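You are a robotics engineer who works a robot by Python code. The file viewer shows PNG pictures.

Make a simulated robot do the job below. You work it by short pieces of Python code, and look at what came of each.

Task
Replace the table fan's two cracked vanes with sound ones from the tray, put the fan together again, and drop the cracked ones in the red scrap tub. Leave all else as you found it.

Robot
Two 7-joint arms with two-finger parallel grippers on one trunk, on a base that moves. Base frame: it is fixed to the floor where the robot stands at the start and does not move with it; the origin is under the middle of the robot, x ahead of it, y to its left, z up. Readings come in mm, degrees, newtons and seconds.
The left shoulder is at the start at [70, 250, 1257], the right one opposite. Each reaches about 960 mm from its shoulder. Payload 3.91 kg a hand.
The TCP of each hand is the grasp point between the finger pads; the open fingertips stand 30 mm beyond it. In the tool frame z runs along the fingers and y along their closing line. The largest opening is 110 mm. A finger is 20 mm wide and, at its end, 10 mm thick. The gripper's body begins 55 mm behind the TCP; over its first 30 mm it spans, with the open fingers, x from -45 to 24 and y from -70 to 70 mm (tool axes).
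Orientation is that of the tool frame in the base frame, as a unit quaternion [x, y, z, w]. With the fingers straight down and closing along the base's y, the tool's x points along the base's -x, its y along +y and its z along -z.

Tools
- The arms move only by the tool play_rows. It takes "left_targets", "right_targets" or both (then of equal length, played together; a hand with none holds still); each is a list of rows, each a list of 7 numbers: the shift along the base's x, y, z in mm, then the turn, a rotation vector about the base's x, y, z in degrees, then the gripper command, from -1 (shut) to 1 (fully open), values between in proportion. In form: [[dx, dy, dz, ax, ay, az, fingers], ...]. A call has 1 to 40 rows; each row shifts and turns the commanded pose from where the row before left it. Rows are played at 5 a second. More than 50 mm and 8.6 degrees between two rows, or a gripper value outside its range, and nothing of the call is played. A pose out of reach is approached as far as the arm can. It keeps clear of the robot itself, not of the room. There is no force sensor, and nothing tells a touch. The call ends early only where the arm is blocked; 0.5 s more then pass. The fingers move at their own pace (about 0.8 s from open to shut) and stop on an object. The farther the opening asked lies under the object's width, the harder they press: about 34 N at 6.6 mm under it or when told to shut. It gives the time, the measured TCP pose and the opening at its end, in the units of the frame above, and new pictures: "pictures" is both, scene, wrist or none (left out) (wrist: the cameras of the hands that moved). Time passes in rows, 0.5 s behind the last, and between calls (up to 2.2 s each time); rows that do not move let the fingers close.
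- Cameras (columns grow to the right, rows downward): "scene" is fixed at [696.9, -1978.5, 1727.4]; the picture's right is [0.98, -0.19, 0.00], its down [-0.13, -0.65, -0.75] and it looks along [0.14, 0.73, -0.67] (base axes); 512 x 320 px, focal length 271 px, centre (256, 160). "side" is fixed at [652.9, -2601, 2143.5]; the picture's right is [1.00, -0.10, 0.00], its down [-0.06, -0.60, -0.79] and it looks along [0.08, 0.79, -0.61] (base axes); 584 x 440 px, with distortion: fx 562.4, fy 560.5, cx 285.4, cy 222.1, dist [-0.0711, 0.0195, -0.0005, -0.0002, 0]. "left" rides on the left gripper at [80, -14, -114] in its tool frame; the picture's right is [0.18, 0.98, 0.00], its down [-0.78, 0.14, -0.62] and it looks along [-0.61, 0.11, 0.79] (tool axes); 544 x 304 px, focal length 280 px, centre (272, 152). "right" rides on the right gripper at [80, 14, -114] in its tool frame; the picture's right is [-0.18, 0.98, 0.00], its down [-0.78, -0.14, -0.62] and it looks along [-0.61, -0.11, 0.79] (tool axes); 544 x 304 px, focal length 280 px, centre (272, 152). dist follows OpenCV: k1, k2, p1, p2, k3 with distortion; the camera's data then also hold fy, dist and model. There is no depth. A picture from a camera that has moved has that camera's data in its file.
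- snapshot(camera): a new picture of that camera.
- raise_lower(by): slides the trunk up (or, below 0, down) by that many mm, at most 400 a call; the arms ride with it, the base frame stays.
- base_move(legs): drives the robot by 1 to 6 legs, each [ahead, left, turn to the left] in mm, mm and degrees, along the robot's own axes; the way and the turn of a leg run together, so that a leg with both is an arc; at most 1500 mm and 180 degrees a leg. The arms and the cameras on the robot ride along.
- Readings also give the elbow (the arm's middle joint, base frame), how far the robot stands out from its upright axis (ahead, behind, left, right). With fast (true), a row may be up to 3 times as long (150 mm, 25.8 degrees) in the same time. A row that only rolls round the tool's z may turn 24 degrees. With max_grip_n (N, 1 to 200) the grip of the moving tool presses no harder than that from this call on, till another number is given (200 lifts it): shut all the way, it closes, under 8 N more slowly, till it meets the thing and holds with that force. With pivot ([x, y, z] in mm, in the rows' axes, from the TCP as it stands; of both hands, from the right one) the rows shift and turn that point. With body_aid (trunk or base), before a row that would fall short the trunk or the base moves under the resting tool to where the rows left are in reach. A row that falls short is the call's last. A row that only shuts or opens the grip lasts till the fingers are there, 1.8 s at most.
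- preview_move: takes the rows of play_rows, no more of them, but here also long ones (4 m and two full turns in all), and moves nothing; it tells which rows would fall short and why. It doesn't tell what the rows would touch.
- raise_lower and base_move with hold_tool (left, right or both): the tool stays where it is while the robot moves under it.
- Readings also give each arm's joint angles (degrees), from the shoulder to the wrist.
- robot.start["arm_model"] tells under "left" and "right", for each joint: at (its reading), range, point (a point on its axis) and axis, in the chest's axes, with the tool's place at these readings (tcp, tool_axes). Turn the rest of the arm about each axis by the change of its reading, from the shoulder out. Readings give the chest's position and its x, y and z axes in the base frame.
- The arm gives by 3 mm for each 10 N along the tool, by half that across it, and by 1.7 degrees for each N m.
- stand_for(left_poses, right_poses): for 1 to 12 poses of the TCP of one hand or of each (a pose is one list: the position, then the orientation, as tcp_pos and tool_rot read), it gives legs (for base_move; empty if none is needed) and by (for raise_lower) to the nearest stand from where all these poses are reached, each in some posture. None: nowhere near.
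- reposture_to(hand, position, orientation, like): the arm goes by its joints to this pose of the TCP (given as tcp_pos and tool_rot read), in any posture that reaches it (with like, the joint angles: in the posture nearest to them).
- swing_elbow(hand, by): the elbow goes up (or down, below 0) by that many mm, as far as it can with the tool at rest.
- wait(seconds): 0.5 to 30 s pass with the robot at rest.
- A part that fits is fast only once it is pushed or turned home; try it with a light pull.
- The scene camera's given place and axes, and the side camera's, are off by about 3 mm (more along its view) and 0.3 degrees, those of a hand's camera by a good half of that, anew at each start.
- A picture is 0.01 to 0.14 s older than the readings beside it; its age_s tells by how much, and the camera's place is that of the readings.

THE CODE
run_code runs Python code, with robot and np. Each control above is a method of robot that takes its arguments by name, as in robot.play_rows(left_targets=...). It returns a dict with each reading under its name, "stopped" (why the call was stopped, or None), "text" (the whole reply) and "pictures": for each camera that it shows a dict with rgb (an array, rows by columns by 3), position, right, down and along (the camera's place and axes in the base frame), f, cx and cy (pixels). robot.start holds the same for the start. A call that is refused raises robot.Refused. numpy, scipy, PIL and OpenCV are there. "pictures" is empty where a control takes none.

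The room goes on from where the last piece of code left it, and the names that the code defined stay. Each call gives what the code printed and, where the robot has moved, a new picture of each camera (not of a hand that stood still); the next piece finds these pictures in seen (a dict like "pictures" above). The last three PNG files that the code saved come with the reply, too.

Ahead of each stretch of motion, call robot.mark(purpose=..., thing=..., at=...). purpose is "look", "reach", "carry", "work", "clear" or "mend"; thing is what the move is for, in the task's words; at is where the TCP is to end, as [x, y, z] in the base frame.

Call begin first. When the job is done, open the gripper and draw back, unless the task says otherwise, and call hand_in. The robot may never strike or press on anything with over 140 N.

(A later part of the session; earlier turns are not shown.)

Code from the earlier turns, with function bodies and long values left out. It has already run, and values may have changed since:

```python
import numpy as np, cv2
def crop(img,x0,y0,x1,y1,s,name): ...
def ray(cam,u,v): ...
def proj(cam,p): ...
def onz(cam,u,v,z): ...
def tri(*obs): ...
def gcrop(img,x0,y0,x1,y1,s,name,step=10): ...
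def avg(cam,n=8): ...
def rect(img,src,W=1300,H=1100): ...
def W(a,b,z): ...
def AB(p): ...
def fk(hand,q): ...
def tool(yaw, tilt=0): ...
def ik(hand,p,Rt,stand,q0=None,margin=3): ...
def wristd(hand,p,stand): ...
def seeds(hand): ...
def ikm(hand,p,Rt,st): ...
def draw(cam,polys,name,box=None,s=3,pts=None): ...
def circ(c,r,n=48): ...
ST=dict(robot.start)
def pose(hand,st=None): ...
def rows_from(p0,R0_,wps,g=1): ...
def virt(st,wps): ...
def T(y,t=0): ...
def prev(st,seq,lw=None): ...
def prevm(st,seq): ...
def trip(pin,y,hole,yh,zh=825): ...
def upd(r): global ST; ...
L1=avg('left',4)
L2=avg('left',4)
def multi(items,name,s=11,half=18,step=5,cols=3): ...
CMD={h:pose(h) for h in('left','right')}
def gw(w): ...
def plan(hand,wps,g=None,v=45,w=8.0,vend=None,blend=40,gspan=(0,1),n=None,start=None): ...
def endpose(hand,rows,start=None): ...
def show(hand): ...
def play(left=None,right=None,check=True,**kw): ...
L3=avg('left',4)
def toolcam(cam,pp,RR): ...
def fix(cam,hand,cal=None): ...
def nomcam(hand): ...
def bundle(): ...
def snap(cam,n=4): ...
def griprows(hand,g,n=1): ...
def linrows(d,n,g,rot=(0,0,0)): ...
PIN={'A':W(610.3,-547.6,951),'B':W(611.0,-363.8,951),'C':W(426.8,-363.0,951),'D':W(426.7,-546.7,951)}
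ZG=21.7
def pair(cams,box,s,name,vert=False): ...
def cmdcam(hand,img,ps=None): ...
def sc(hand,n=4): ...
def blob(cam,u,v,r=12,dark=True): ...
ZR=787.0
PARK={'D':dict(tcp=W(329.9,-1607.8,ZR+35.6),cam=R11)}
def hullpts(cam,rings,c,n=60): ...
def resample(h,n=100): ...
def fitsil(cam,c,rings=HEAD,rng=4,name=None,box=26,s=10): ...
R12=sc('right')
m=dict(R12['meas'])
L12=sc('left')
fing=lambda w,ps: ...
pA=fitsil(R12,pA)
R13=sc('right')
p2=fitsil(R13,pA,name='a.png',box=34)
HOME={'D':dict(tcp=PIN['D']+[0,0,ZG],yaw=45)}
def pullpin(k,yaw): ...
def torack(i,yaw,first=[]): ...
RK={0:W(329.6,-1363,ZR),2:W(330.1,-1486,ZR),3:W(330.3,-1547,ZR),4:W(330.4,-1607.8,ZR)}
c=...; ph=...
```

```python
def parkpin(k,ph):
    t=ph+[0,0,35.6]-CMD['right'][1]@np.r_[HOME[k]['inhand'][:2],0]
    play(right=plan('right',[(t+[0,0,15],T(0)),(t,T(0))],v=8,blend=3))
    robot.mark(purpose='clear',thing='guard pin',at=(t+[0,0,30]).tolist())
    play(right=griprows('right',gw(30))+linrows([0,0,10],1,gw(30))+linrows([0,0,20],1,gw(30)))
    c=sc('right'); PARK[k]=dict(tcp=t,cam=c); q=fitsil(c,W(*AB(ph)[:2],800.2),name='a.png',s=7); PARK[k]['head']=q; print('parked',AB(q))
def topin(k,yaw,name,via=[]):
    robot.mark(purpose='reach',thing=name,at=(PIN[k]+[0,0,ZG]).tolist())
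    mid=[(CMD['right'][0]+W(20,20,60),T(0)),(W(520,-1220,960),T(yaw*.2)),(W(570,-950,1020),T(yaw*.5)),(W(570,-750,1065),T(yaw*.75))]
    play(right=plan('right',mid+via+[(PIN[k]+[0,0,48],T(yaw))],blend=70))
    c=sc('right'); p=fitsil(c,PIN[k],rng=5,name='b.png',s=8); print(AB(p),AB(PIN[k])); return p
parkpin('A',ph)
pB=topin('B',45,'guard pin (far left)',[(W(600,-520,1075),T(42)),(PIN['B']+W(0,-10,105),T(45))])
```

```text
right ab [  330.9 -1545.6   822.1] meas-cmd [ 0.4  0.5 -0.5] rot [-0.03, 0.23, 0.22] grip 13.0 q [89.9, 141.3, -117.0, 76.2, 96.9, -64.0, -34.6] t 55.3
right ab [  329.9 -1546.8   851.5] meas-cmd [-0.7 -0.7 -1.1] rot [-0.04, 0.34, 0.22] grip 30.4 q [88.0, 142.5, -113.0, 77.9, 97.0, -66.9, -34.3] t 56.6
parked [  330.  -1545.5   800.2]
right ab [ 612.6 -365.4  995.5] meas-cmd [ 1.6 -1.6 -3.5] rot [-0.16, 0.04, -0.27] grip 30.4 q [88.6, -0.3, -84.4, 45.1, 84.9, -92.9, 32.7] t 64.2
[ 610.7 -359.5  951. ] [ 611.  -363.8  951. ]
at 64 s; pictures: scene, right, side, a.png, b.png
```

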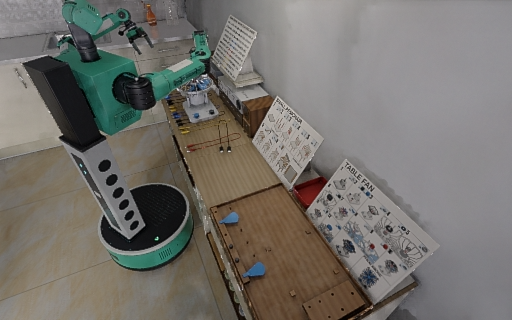

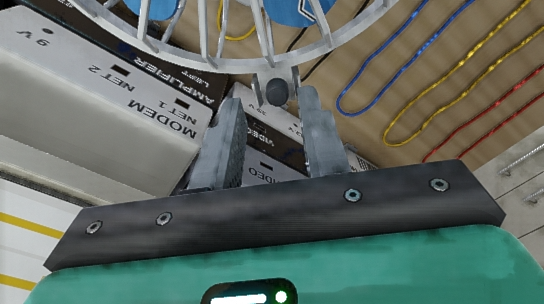

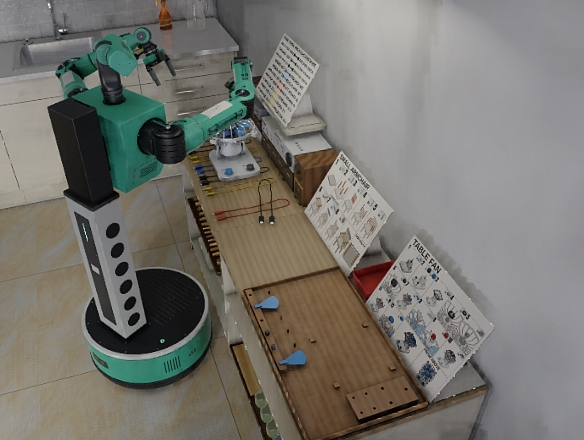

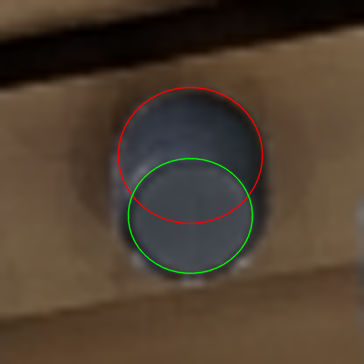

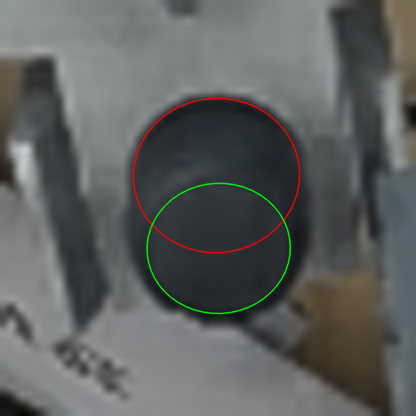

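```python
c=sc('right'); print(AB(c['meas']['position']-c['position']))
Lx=sc('left')
draw(Lx,[circ(PIN['C'],5.7),circ(PIN['B'],5.7),circ(pB,5.7)]+fing(30.4,CMD['right']),'a.png',(290,115,360,185),13)
print(np.abs(Lx['rgb'].astype(int)-L3['rgb'])[40:120,170:330].mean())
```

```text
[ 2.3  1.  -3.5]
9.42484375
at 64 s; pictures: a.png
```

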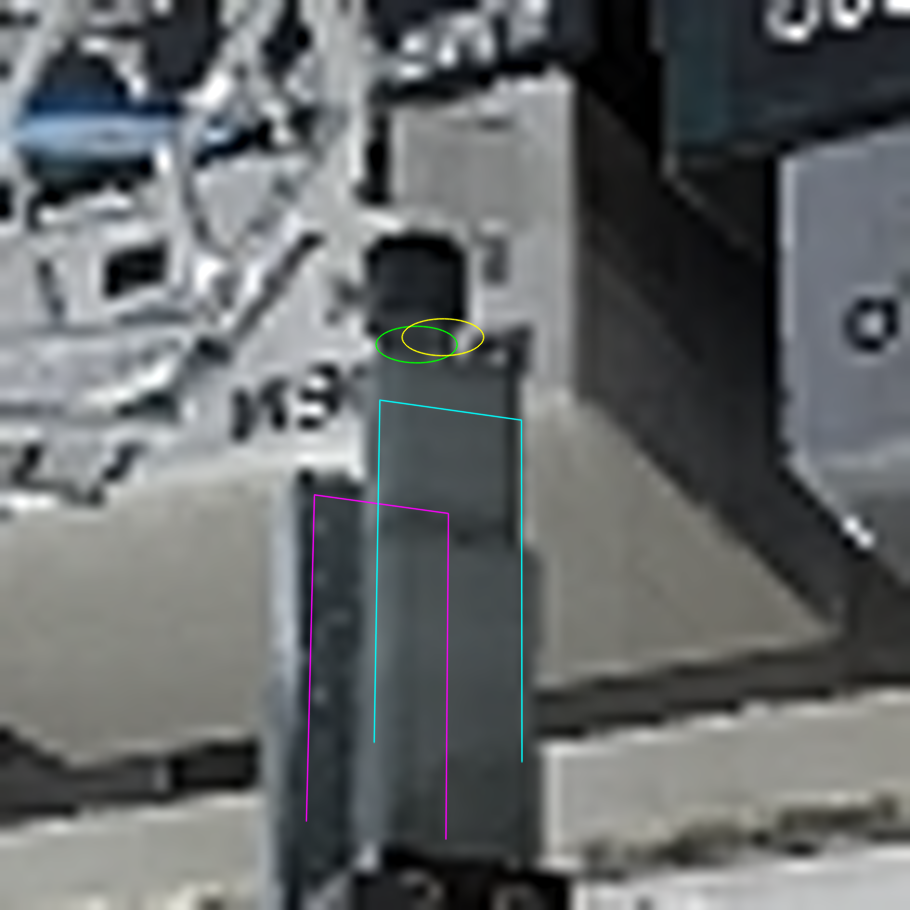

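```python
pB=fitsil(c,pB+[0,0,3.3]); print(AB(pB))
play(right=plan('right',[(pB+[0,0,ZG+12],T(45)),(pB+[0,0,ZG],T(45))],g=gw(26),v=12,blend=4))
c=sc('right'); print(AB(c['meas']['position']-c['position'])); p2=fitsil(c,pB,name='a.png',box=34,s=8); print(AB(p2))
Lx=sc('left')
draw(Lx,[circ(PIN['C'],5.7),circ(PIN['B'],5.7),circ(pB,5.7)]+fing(26,CMD['right']),'b.png',(290,115,360,185),10)
```

```text
[ 609.4 -360.4  954.3]
right ab [ 609.6 -360.4  974.6] meas-cmd [ 0.2 -0.  -1.4] rot [-0.1, -0.06, -0.01] grip 25.6 q [86.9, -1.2, -84.7, 43.9, 83.8, -91.4, 32.0] t 65.7
[ 1.6  0.4 -2.7]
[ 609.2 -362.   954.3]
at 66 s; pictures: scene, right, side, a.png, b.png
```

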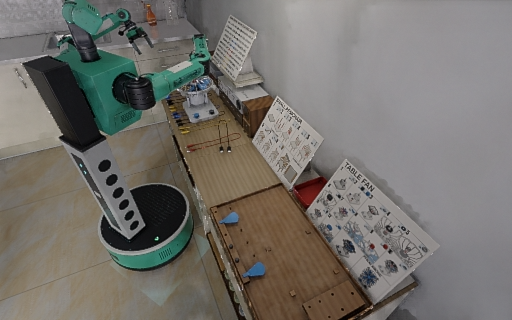

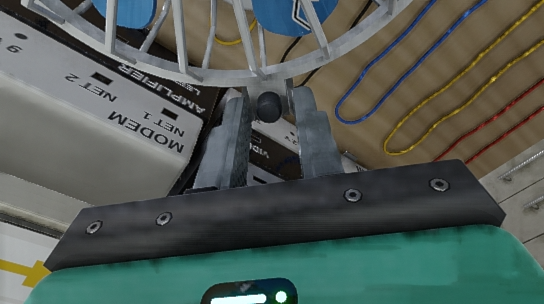

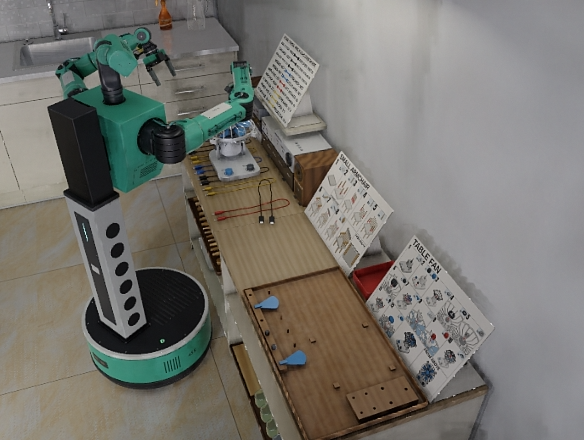

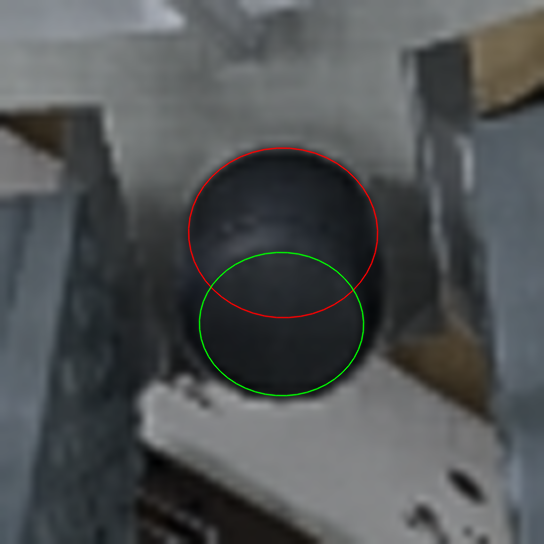

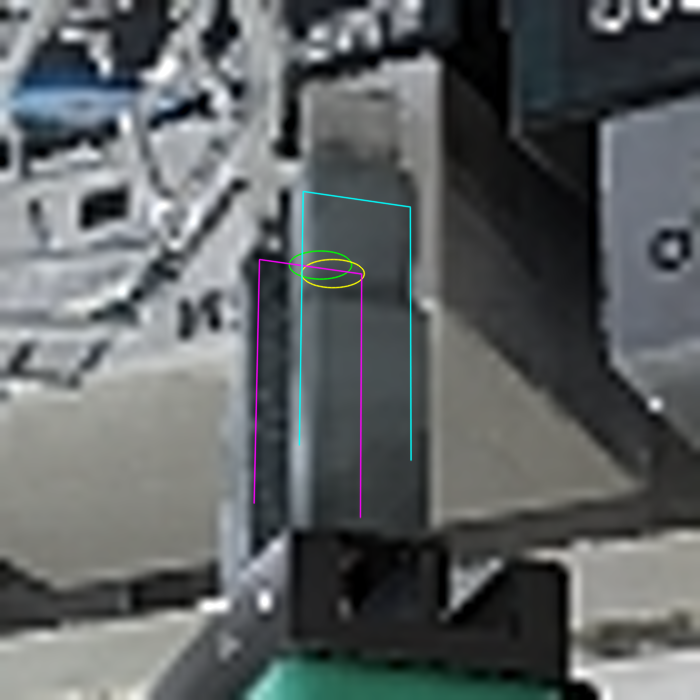

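```python
play(right=linrows(W(0.3,-1.0,-1.2),1,gw(26)))
c=pullpin('B',45); gcrop(c,230,50,320,140,7,'a.png')
if ST['right_grip_width']>10:
    c,ph=torack(2,45,[(CMD['right'][0]+W(0,-15,55),T(45)),(W(600,-540,1075),T(42))])
```

```text
right ab [ 611.  -361.4  974.2] meas-cmd [ 1.3 -0.  -0.6] rot [-0.1, -0.06, -0.01] grip 25.6 q [86.8, -0.9, -84.7, 44.5, 83.8, -91.4, 32.2] t 66.2
right ab [ 610.3 -362.5 1014.9] meas-cmd [ 0.6 -1.1  0.1] rot [-0.1, -0.06, -0.01] grip 13.5 q [89.6, -1.0, -82.7, 44.4, 84.3, -94.7, 32.2] t 68.4
in hand [ 0.2 -0.2 21.7]
right ab [  330.9 -1486.3   847.4] meas-cmd [ 0.8 -0.3 -1.6] rot [-0.13, 0.1, 0.22] grip 13.5 q [77.2, 143.2, -116.4, 91.1, 101.4, -56.4, -26.0] t 75.8
hole [274.6  85.6  14.4  15.9] [  331.6 -1483.8   787. ] [  330.1 -1486.    787. ]
at 76 s; pictures: scene, right, side, a.png, b.png
```

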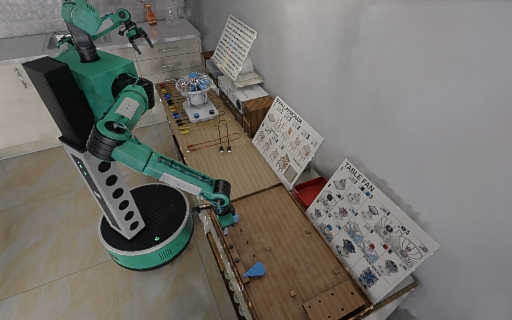

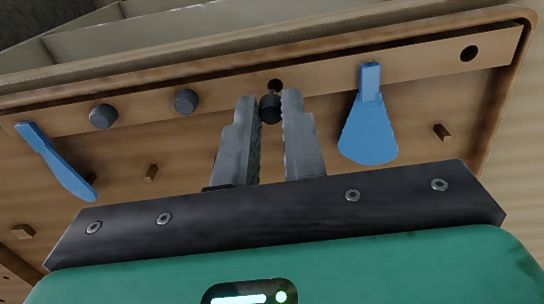

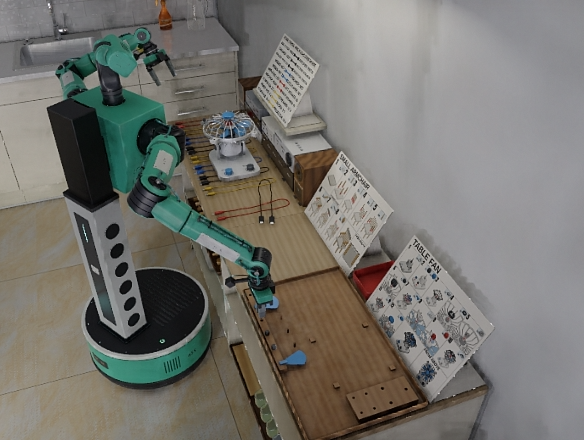

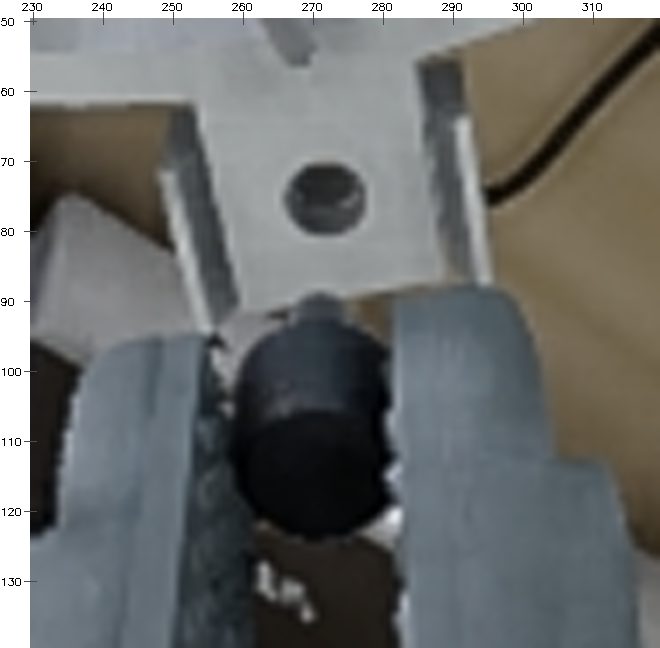

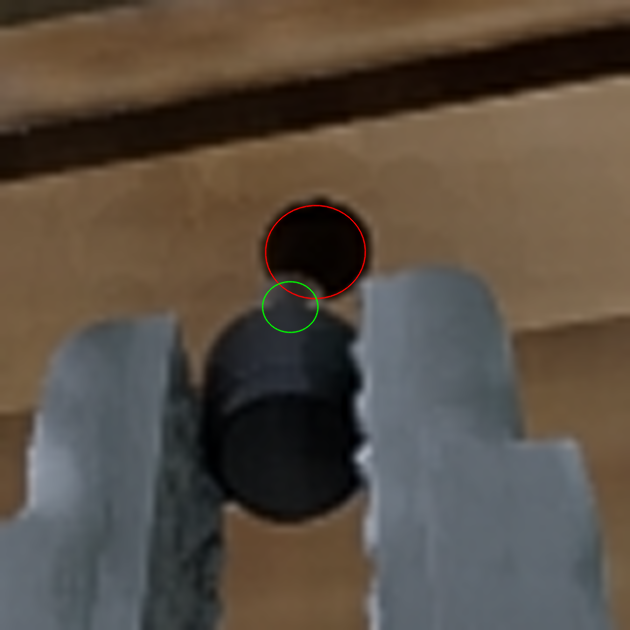

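```python
print('elbow',AB(ST['right_elbow']))
parkpin('B',W(331.2,-1483.9,ZR))
PIN['C']=W(426.3,-361.5,951)
print(robot.preview_move(right_targets=rows_from(*CMD['right'],[(CMD['right'][0]+W(20,20,60),T(0)),(W(520,-1220,960),T(-9)),(W(570,-950,1020),T(-22)),(W(540,-750,1065),T(-34)),(W(440,-520,1070),T(-42)),(PIN['C']+W(0,-10,105),T(-45)),(PIN['C']+[0,0,21],T(-45)),(PIN['C']+W(0,-10,105),T(-45)),(W(440,-520,1070),T(-42)),(W(570,-750,1045),T(-34)),(W(570,-950,1010),T(-22)),(W(520,-1220,950),T(-9)),(RK[0]+W(15,15,115),T(0)),(RK[0]+[0,0,35],T(0))]))['text'])
```

```text
elbow [   59.4 -1336.1  1240.5]
right ab [  332.7 -1482.3   823.1] meas-cmd [1.3 1.3 0.5] rot [-0.13, 0.1, 0.22] grip 13.5 q [76.3, 140.3, -120.9, 90.1, 103.3, -51.1, -25.9] t 77.3
right ab [  331.6 -1483.7   851.8] meas-cmd [ 0.2 -0.  -0.8] rot [-0.26, 0.2, 0.22] grip 30.3 q [70.3, 140.7, -117.9, 91.7, 107.9, -50.6, -27.4] t 78.6
parked [  329.9 -1483.7   800.2]
every row is in reach
at 79 s; pictures: scene, right, side, a.png
```

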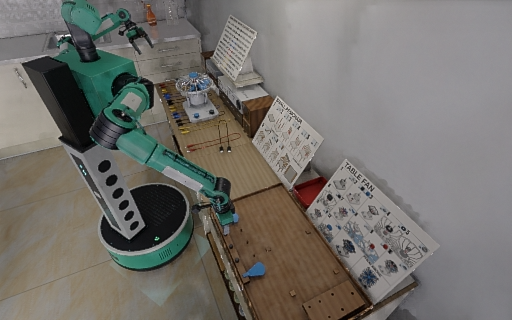

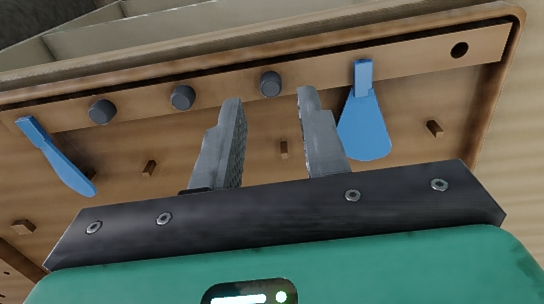

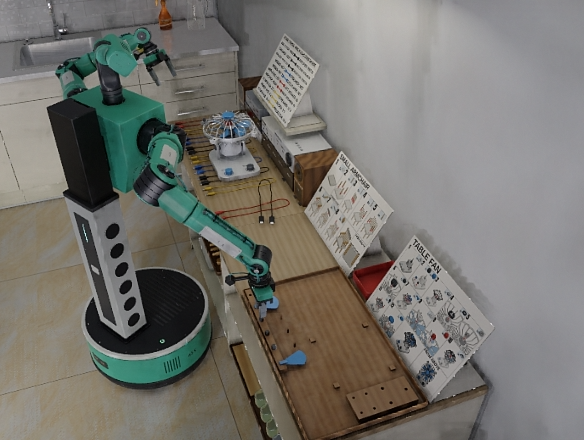

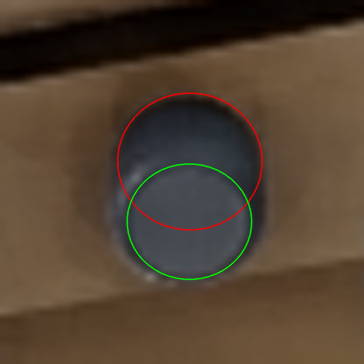

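```python
pC=topin('C',-45,'guard pin (near left)',[(W(450,-520,1070),T(-42)),(PIN['C']+W(0,-10,105),T(-45))])
c=sc('right'); print(AB(c['meas']['position']-c['position']))
Lx=sc('left')
draw(Lx,[circ(PIN['C'],5.7),circ(pC,5.7)]+fing(30.4,CMD['right']),'a.png',(215,55,305,145),9)
```

```text
right ab [ 425.8 -359.   998.4] meas-cmd [-0.5  2.5 -0.6] rot [-0.25, -0.05, 0.02] grip 30.3 q [88.5, -0.6, -85.8, 73.6, 87.3, -93.6, 151.2] t 86.0
[ 427.1 -364.5  951. ] [ 426.3 -361.5  951. ]
[ 1.3  2.7 -1.1]
at 86 s; pictures: scene, right, side, b.png, a.png
```

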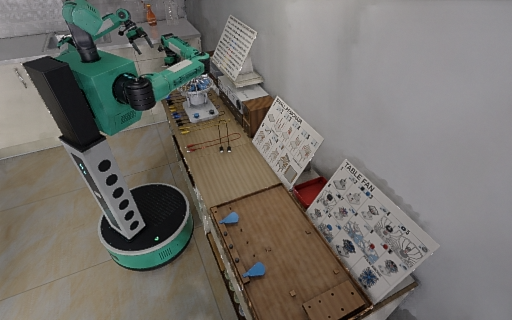

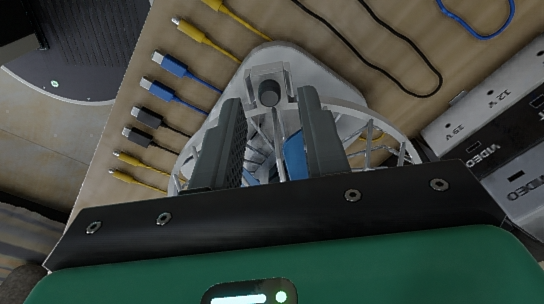

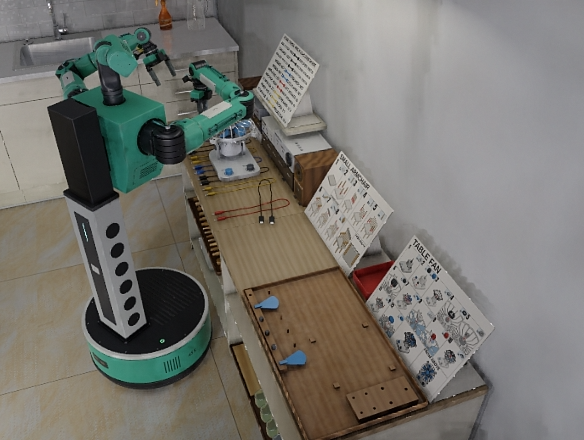

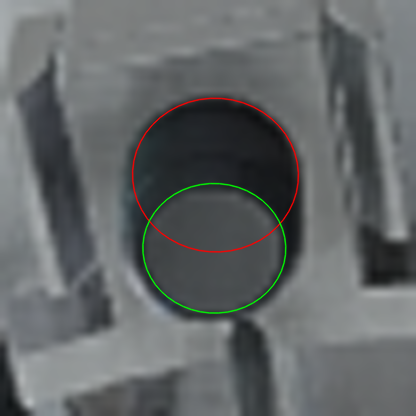

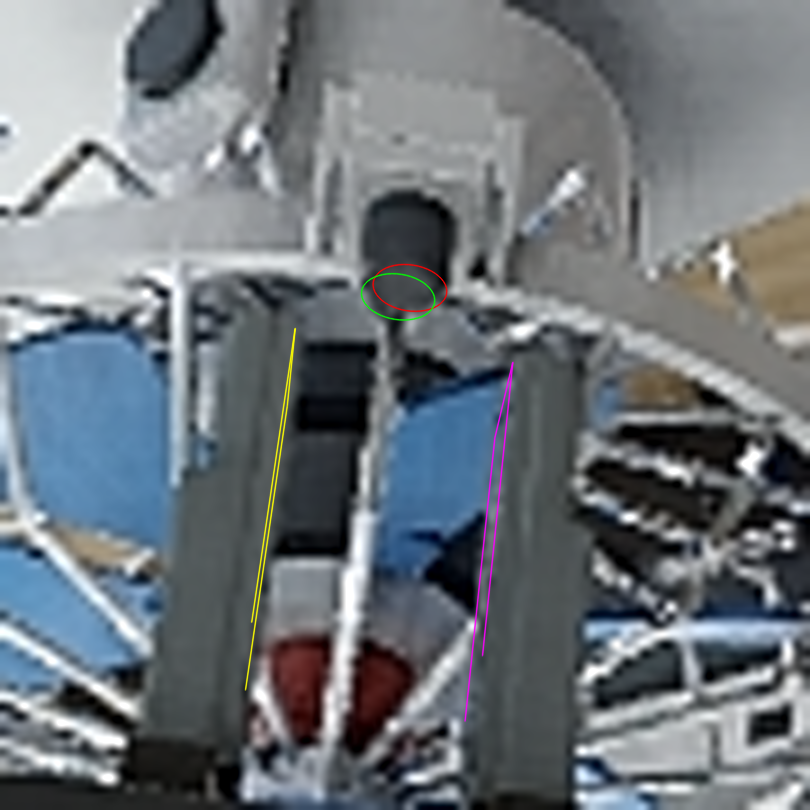

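```python
pC=W(427.2,-363,951.3)
play(right=plan('right',[(pC+[0,0,ZG+12],T(-45)),(pC+[0,0,ZG],T(-45))],g=gw(26),v=12,blend=4))
c=sc('right'); print(AB(c['meas']['position']-c['position'])); p2=fitsil(c,pC,name='a.png',box=34,s=8); print(AB(p2),'tool',CMD['right'][1].T@(p2-pC))
```

```text
right ab [ 428.2 -361.   972.7] meas-cmd [ 1.   2.  -0.3] rot [-0.28, -0.16, 0.02] grip 25.5 q [86.4, -0.1, -86.9, 74.1, 85.5, -92.1, 151.2] t 87.5
[ 2.   1.5 -2.1]
[ 426.3 -363.   951.3] tool [ 0.7 -0.6  0. ]
at 87 s; pictures: scene, right, side, a.png
```

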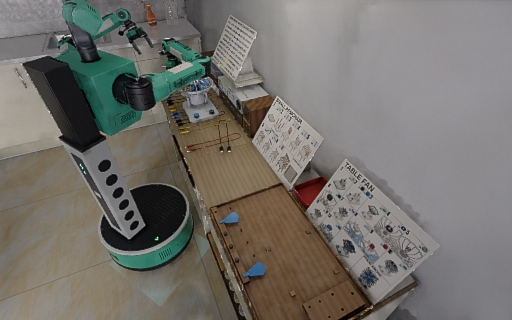

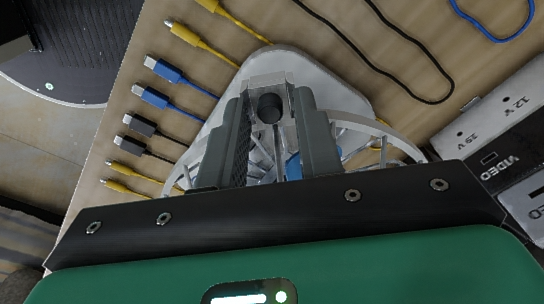

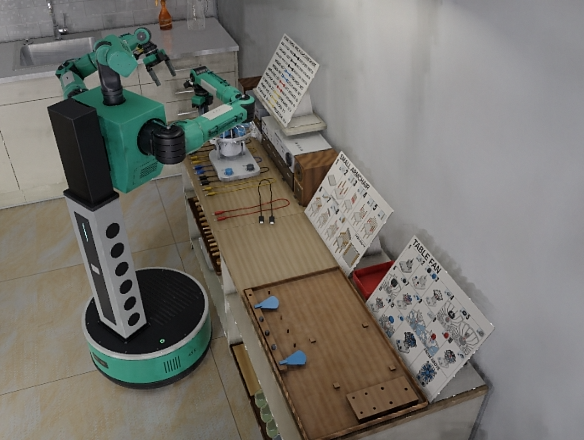

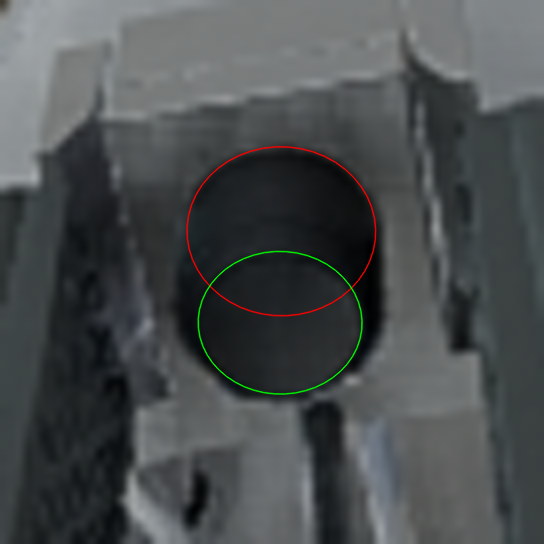

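```python
cb=PARK['B']['cam']; h=blob(cb,459,50,r=14); RK[0]=onz(cb,h[0],h[1],ZR); print(AB(RK[0]))
c=pullpin('C',-45); gcrop(c,230,50,320,140,7,'a.png')
if ST['right_grip_width']>10:
    c,ph=torack(0,-45,[(CMD['right'][0]+W(0,-15,50),T(-45)),(W(450,-530,1070),T(-42))])
    print(AB(c['meas']['position']-c['position']))
```

```text
[  331.2 -1362.6   787. ]
right ab [ 428.4 -361.1 1011.9] meas-cmd [ 1.2  1.9 -1.1] rot [-0.03, -0.11, 0.02] grip 13.3 q [88.4, -0.1, -84.6, 74.3, 86.7, -94.7, 151.3] t 89.7
in hand [ 1.  -0.5 21.7]
right ab [  332.6 -1361.6   849. ] meas-cmd [1.4 1.  0. ] rot [-0.11, -0.01, 0.1] grip 13.3 q [59.8, 141.3, -117.1, 113.9, 97.6, -39.1, -4.8] t 96.8
hole [272.5  81.6  13.9  15.4] [  329.6 -1361.3   787. ] [  331.2 -1362.6   787. ]
[2.2 1.3 0.6]
at 97 s; pictures: scene, right, side, a.png, b.png
```

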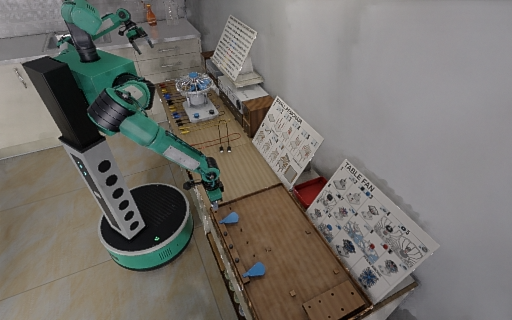

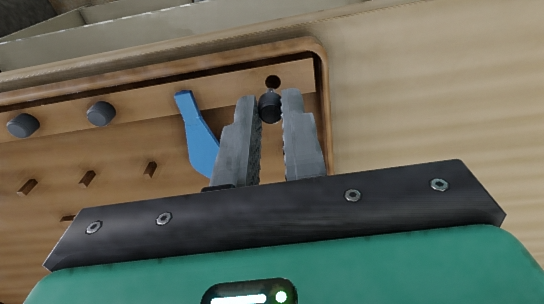

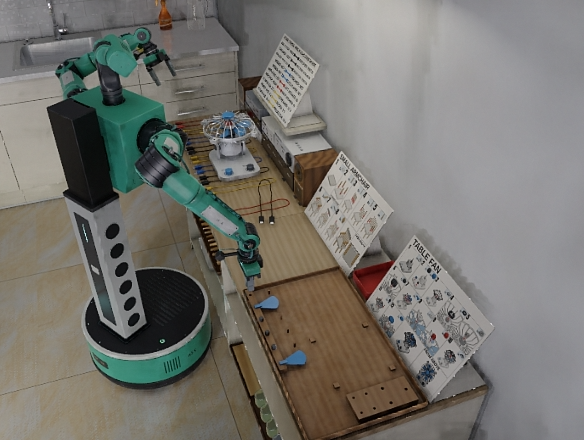

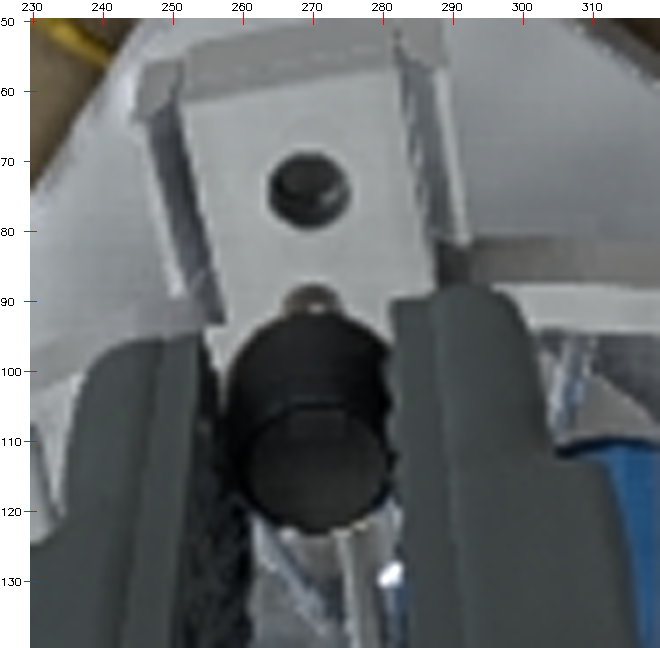

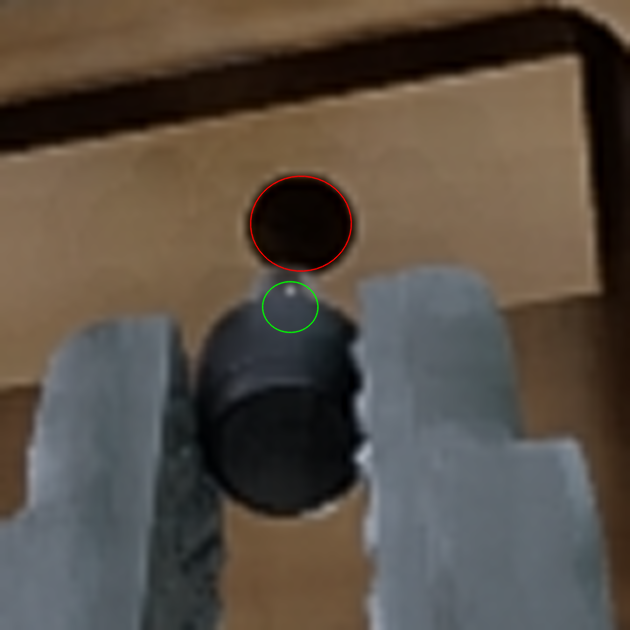

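```python
parkpin('C',ph)
Lg=sc('left',8)
FC=W(519,-454.3,0)
def ring(r,z,c=None): return circ((FC if c is None else c)+[0,0,z],r)
draw(Lg,[ring(26,1000),ring(26,992),ring(116,938),ring(100,965),ring(15,975)],'b.png',(180,70,330,175),8)
draw(fix(L2,'left'),[ring(26,1000),ring(26,992),ring(116,938),ring(100,965)],'c.png',(230,0,480,150),5)
```

```text
right ab [  331.9 -1359.5   823.3] meas-cmd [1.3 1.4 0.7] rot [0.01, -0.11, -0.01] grip 13.3 q [57.5, 136.9, -120.9, 112.5, 97.9, -32.6, -3.6] t 98.4
right ab [  331.3 -1360.1   851.7] meas-cmd [ 0.7  0.7 -0.9] rot [-0.11, -0.01, 0.1] grip 29.9 q [54.2, 139.7, -116.8, 114.4, 101.6, -34.3, -6.3] t 99.9
parked [  327.1 -1361.    800.2]
at 100 s; pictures: scene, right, side, a.png, b.png, c.png
```

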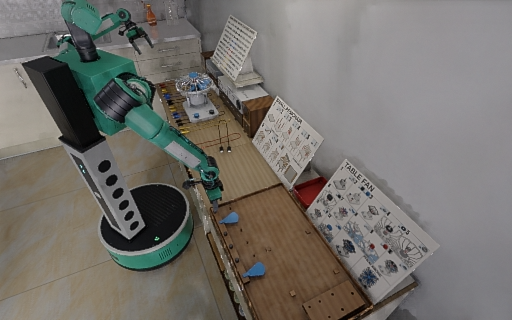

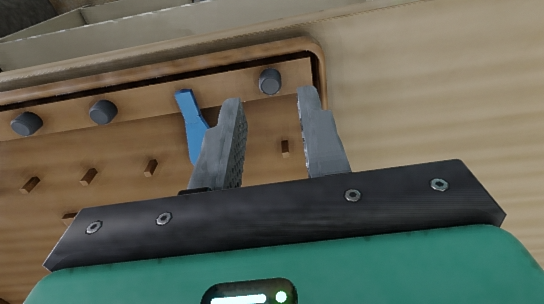

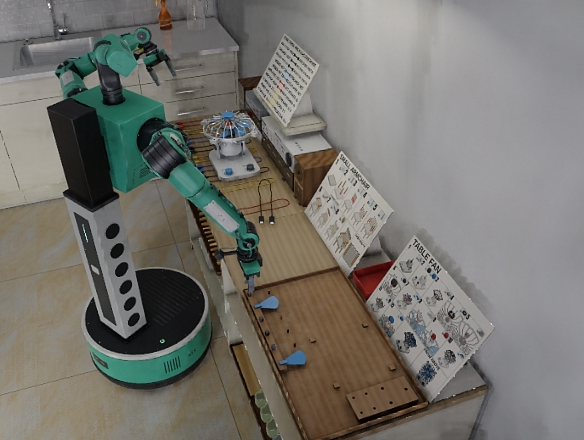

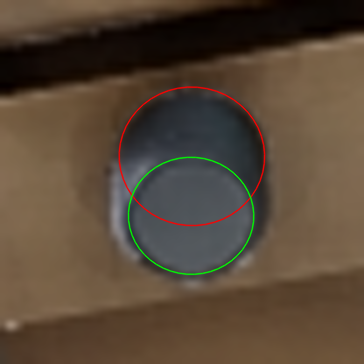

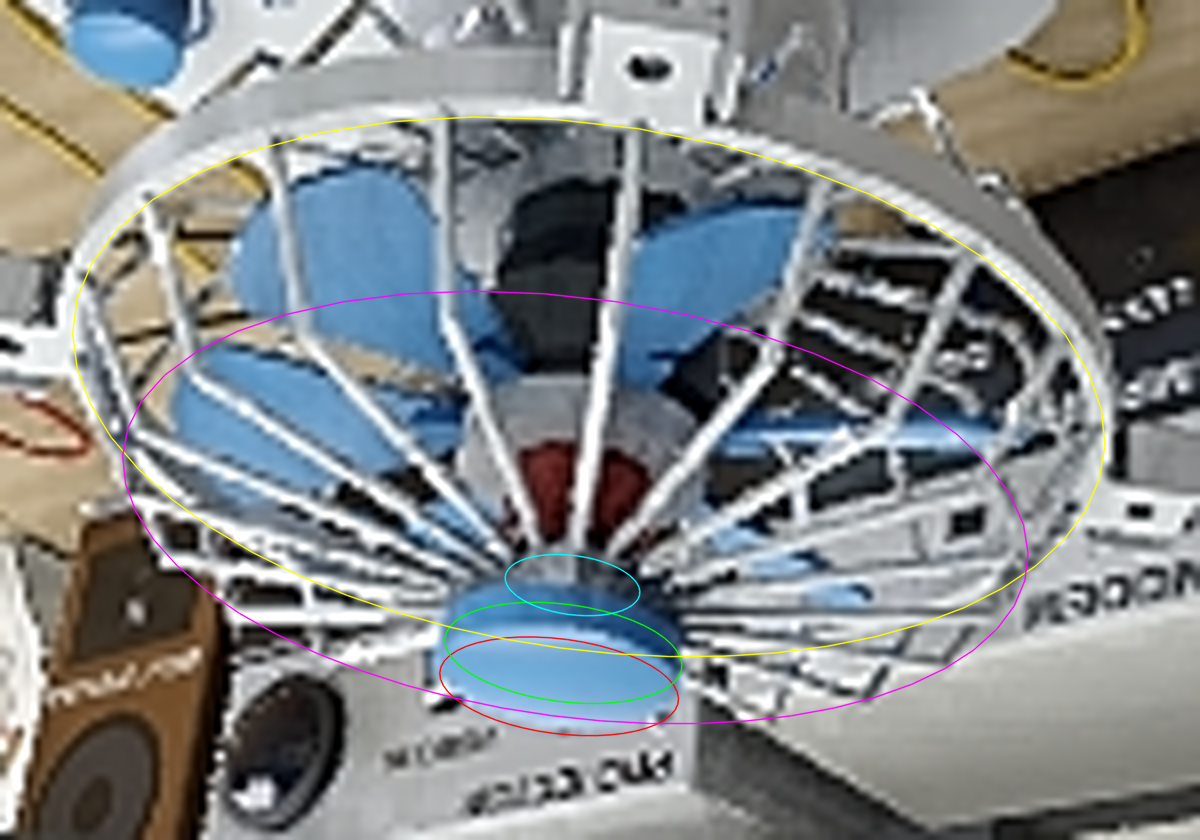

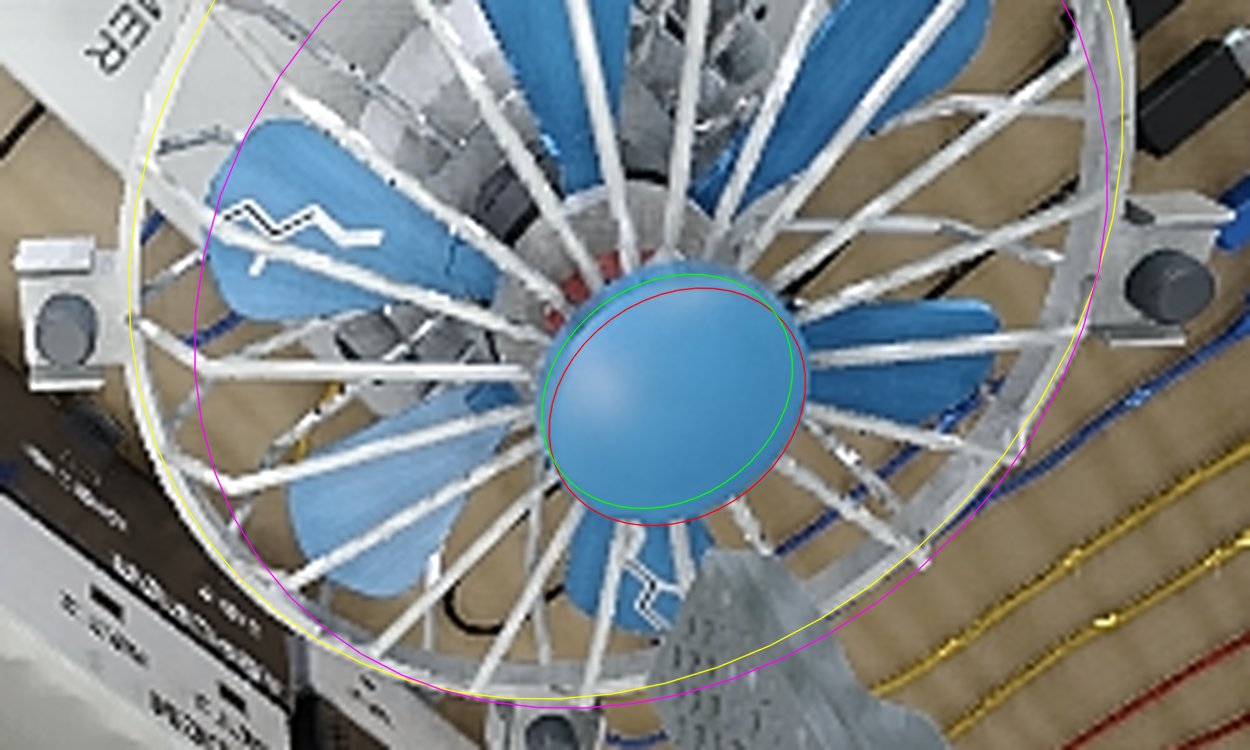

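```python
def rad(r,az,z,c=None): return (FC if c is None else c)+W(r*np.cos(np.radians(az)),r*np.sin(np.radians(az)),z)
def onplane(cam,u,v,az):
    o,d=ray(cam,u,v); n=W(-np.sin(np.radians(az)),np.cos(np.radians(az)),0); p=o+d*((FC-o)@n)/(d@n); return np.linalg.norm((p-FC)[:2]),p[2]
def px(X,Y): return 180+(X+.5)/8-.5,70+(Y+.5)/8-.5
for az,pts_ in [(99,[(890,425),(660,568)]),(81,[(985,505),(685,582)]),(63,[(975,570),(690,595)]),(45,[(980,612),(690,612)]),(171,[(305,335),(505,560)]),(189,[(195,372),(480,568)]),(207,[(135,432),(460,580)]),(225,[(140,500),(445,598)])]:
    print(az,[np.round(onplane(Lg,*px(*q),az),1).tolist() for q in pts_])
BADGE=[(27.5,-10),(27.5,-1),(20,2)]
for z in (996,998,1000): print(AB(fitsil(Lg,FC+[0,0,z],BADGE)),AB(fitsil(fix(L1,'left'),FC+[0,0,z],BADGE)))
draw(Lg,[ring(27.5,988),ring(27.5,997)],'a.png',(225,135,275,170),16)
```

```text
99 [[94.9, 968.5], [29.8, 979.8]]
81 [[98.3, 972.4], [29.2, 978.8]]
63 [[89.1, 971.5], [27.0, 977.4]]
45 [[92.4, 967.5], [26.7, 977.5]]
171 [[97.4, 968.9], [25.7, 981.3]]
189 [[98.4, 968.2], [25.0, 981.0]]
207 [[98.8, 968.7], [25.5, 981.2]]
225 [[96.0, 968.8], [27.2, 982.3]]
[ 522.5 -458.8  996. ] [ 519.4 -452.   996. ]
[ 518.6 -456.8  998. ] [ 519.4 -452.9  998. ]
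[ 515.3 -453.9 1000. ] [ 519.2 -453.7 1000. ]
at 100 s; pictures: a.png
```

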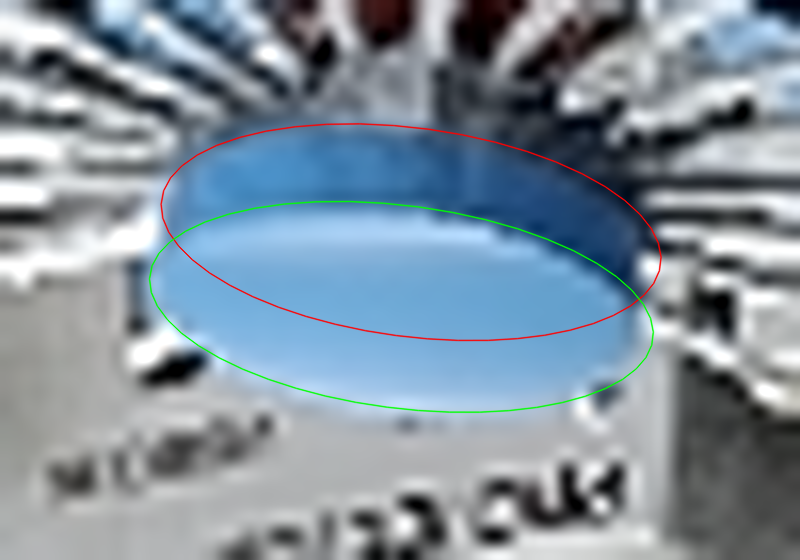

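```python
BD=FC+[0,0,998]
robot.mark(purpose='reach',thing='front guard (by its badge)',at=(FC+[0,0,1015.5]).tolist())
mid=[(CMD['right'][0]+W(25,15,60),T(0)),(W(520,-1170,970),T(12)),(W(570,-950,1030),T(25)),(W(560,-720,1075),T(37)),(FC+W(0,-20,1085),T(45)),(FC+[0,0,1045],T(45))]
play(right=plan('right',mid,g=gw(74),blend=60,gspan=(0.3,0.9)))
c=sc('right'); print(AB(c['meas']['position']-c['position']))
pb=fitsil(c,BD,BADGE,name='a.png',box=70,s=6); print(AB(pb))
Lx=sc('left'); draw(Lx,[ring(27.5,988),ring(27.5,997)]+fing(74,CMD['right']),'b.png',(200,110,300,185),9)
```

```text
right ab [ 518.2 -454.6 1042.5] meas-cmd [-0.8 -0.3 -2.5] rot [-0.06, 0.1, -0.01] grip 74.2 q [89.2, 15.5, -81.2, 83.6, 88.2, -98.3, 55.0] t 106.3
[ 0.4 -0.1 -3.1]
[ 522.  -451.9  998. ]
at 106 s; pictures: scene, right, side, a.png, b.png
```

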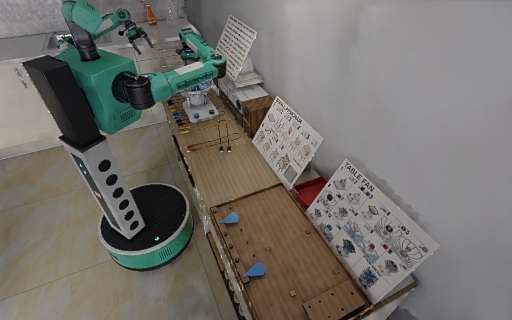

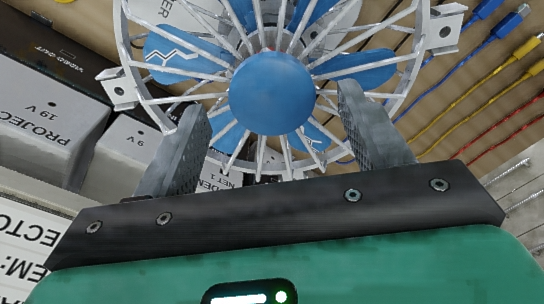

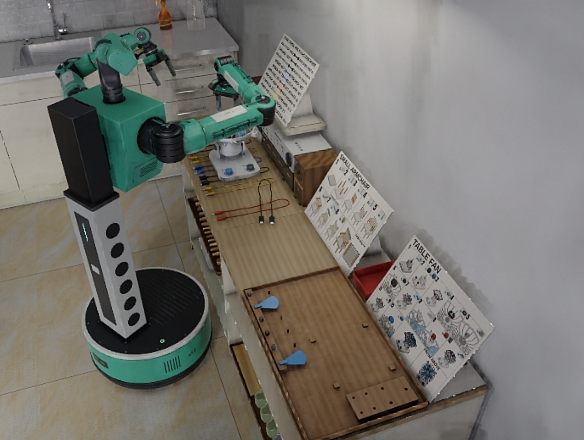

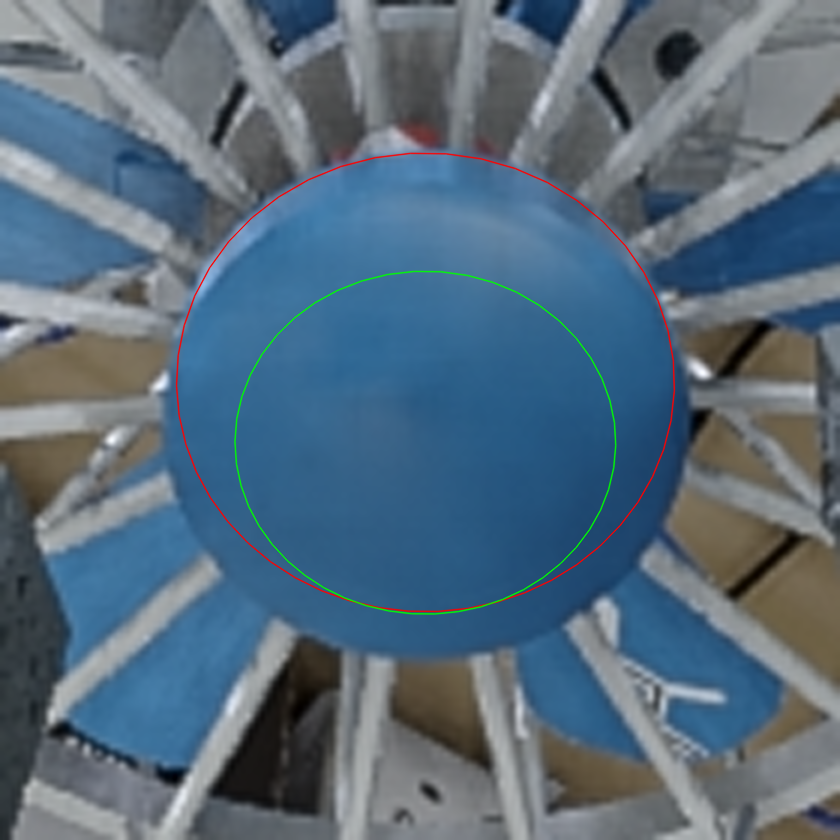

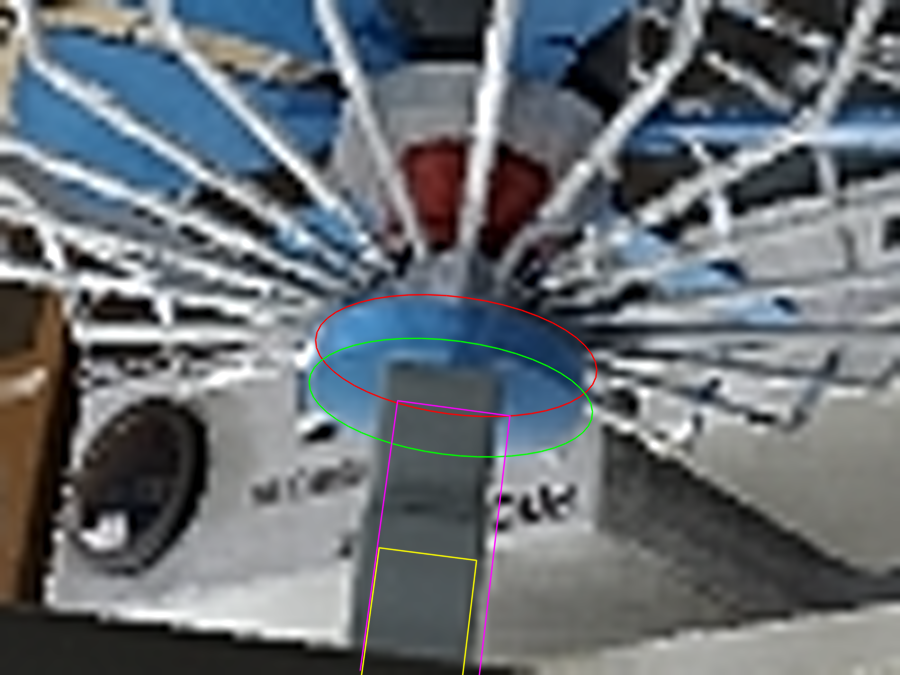

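```python
pb=fitsil(c,pb+[0,0,2.8],BADGE); print(AB(pb))
RG0=c
tg=np.r_[pb[:2],1017.5]
play(right=plan('right',[(tg,T(45))],g=gw(66),v=12))
c=sc('right'); print(AB(c['meas']['position']-c['position']),AB(fitsil(c,pb,BADGE)))
LG0=sc('left')
play(right=griprows('right',-1))
RG1=sc('right'); HOME['guard']=dict(tcp=tg.copy(),cam=RG1,meas=pose('right')[0])
robot.mark(purpose='work',thing='front guard (lift it off)',at=(tg+[0,0,15]).tolist())
play(right=linrows([0,0,15],6,-1))
RG2=sc('right'); LG1=sc('left')
pair([LG0,LG1],(165,45,335,180),4,'a.png'); pair([RG1,RG2],(60,0,500,180),3,'b.png',True)
```

```text
[ 521.  -452.5 1000.8]
right ab [ 521.2 -453.4 1016.6] meas-cmd [ 0.2 -0.9 -0.9] rot [-0.0, 0.0, -0.01] grip 66.3 q [87.1, 15.5, -82.1, 83.3, 86.2, -96.5, 54.5] t 108.2
[ 0.9 -0.  -3.1] [ 519.2 -453.  1000.8]
right ab [ 520.8 -453.  1016.8] meas-cmd [-0.2 -0.5 -0.7] rot [0.04, 0.16, -0.01] grip 52.3 q [87.1, 15.5, -82.5, 83.2, 86.4, -96.1, 54.5] t 109.2
right ab [ 520.7 -453.  1032.1] meas-cmd [-0.3 -0.4 -0.4] rot [-0.06, 0.1, -0.01] grip 52.3 q [88.1, 15.3, -81.7, 83.0, 87.2, -97.4, 54.5] t 110.7
at 111 s; pictures: scene, right, side, a.png, b.png
```

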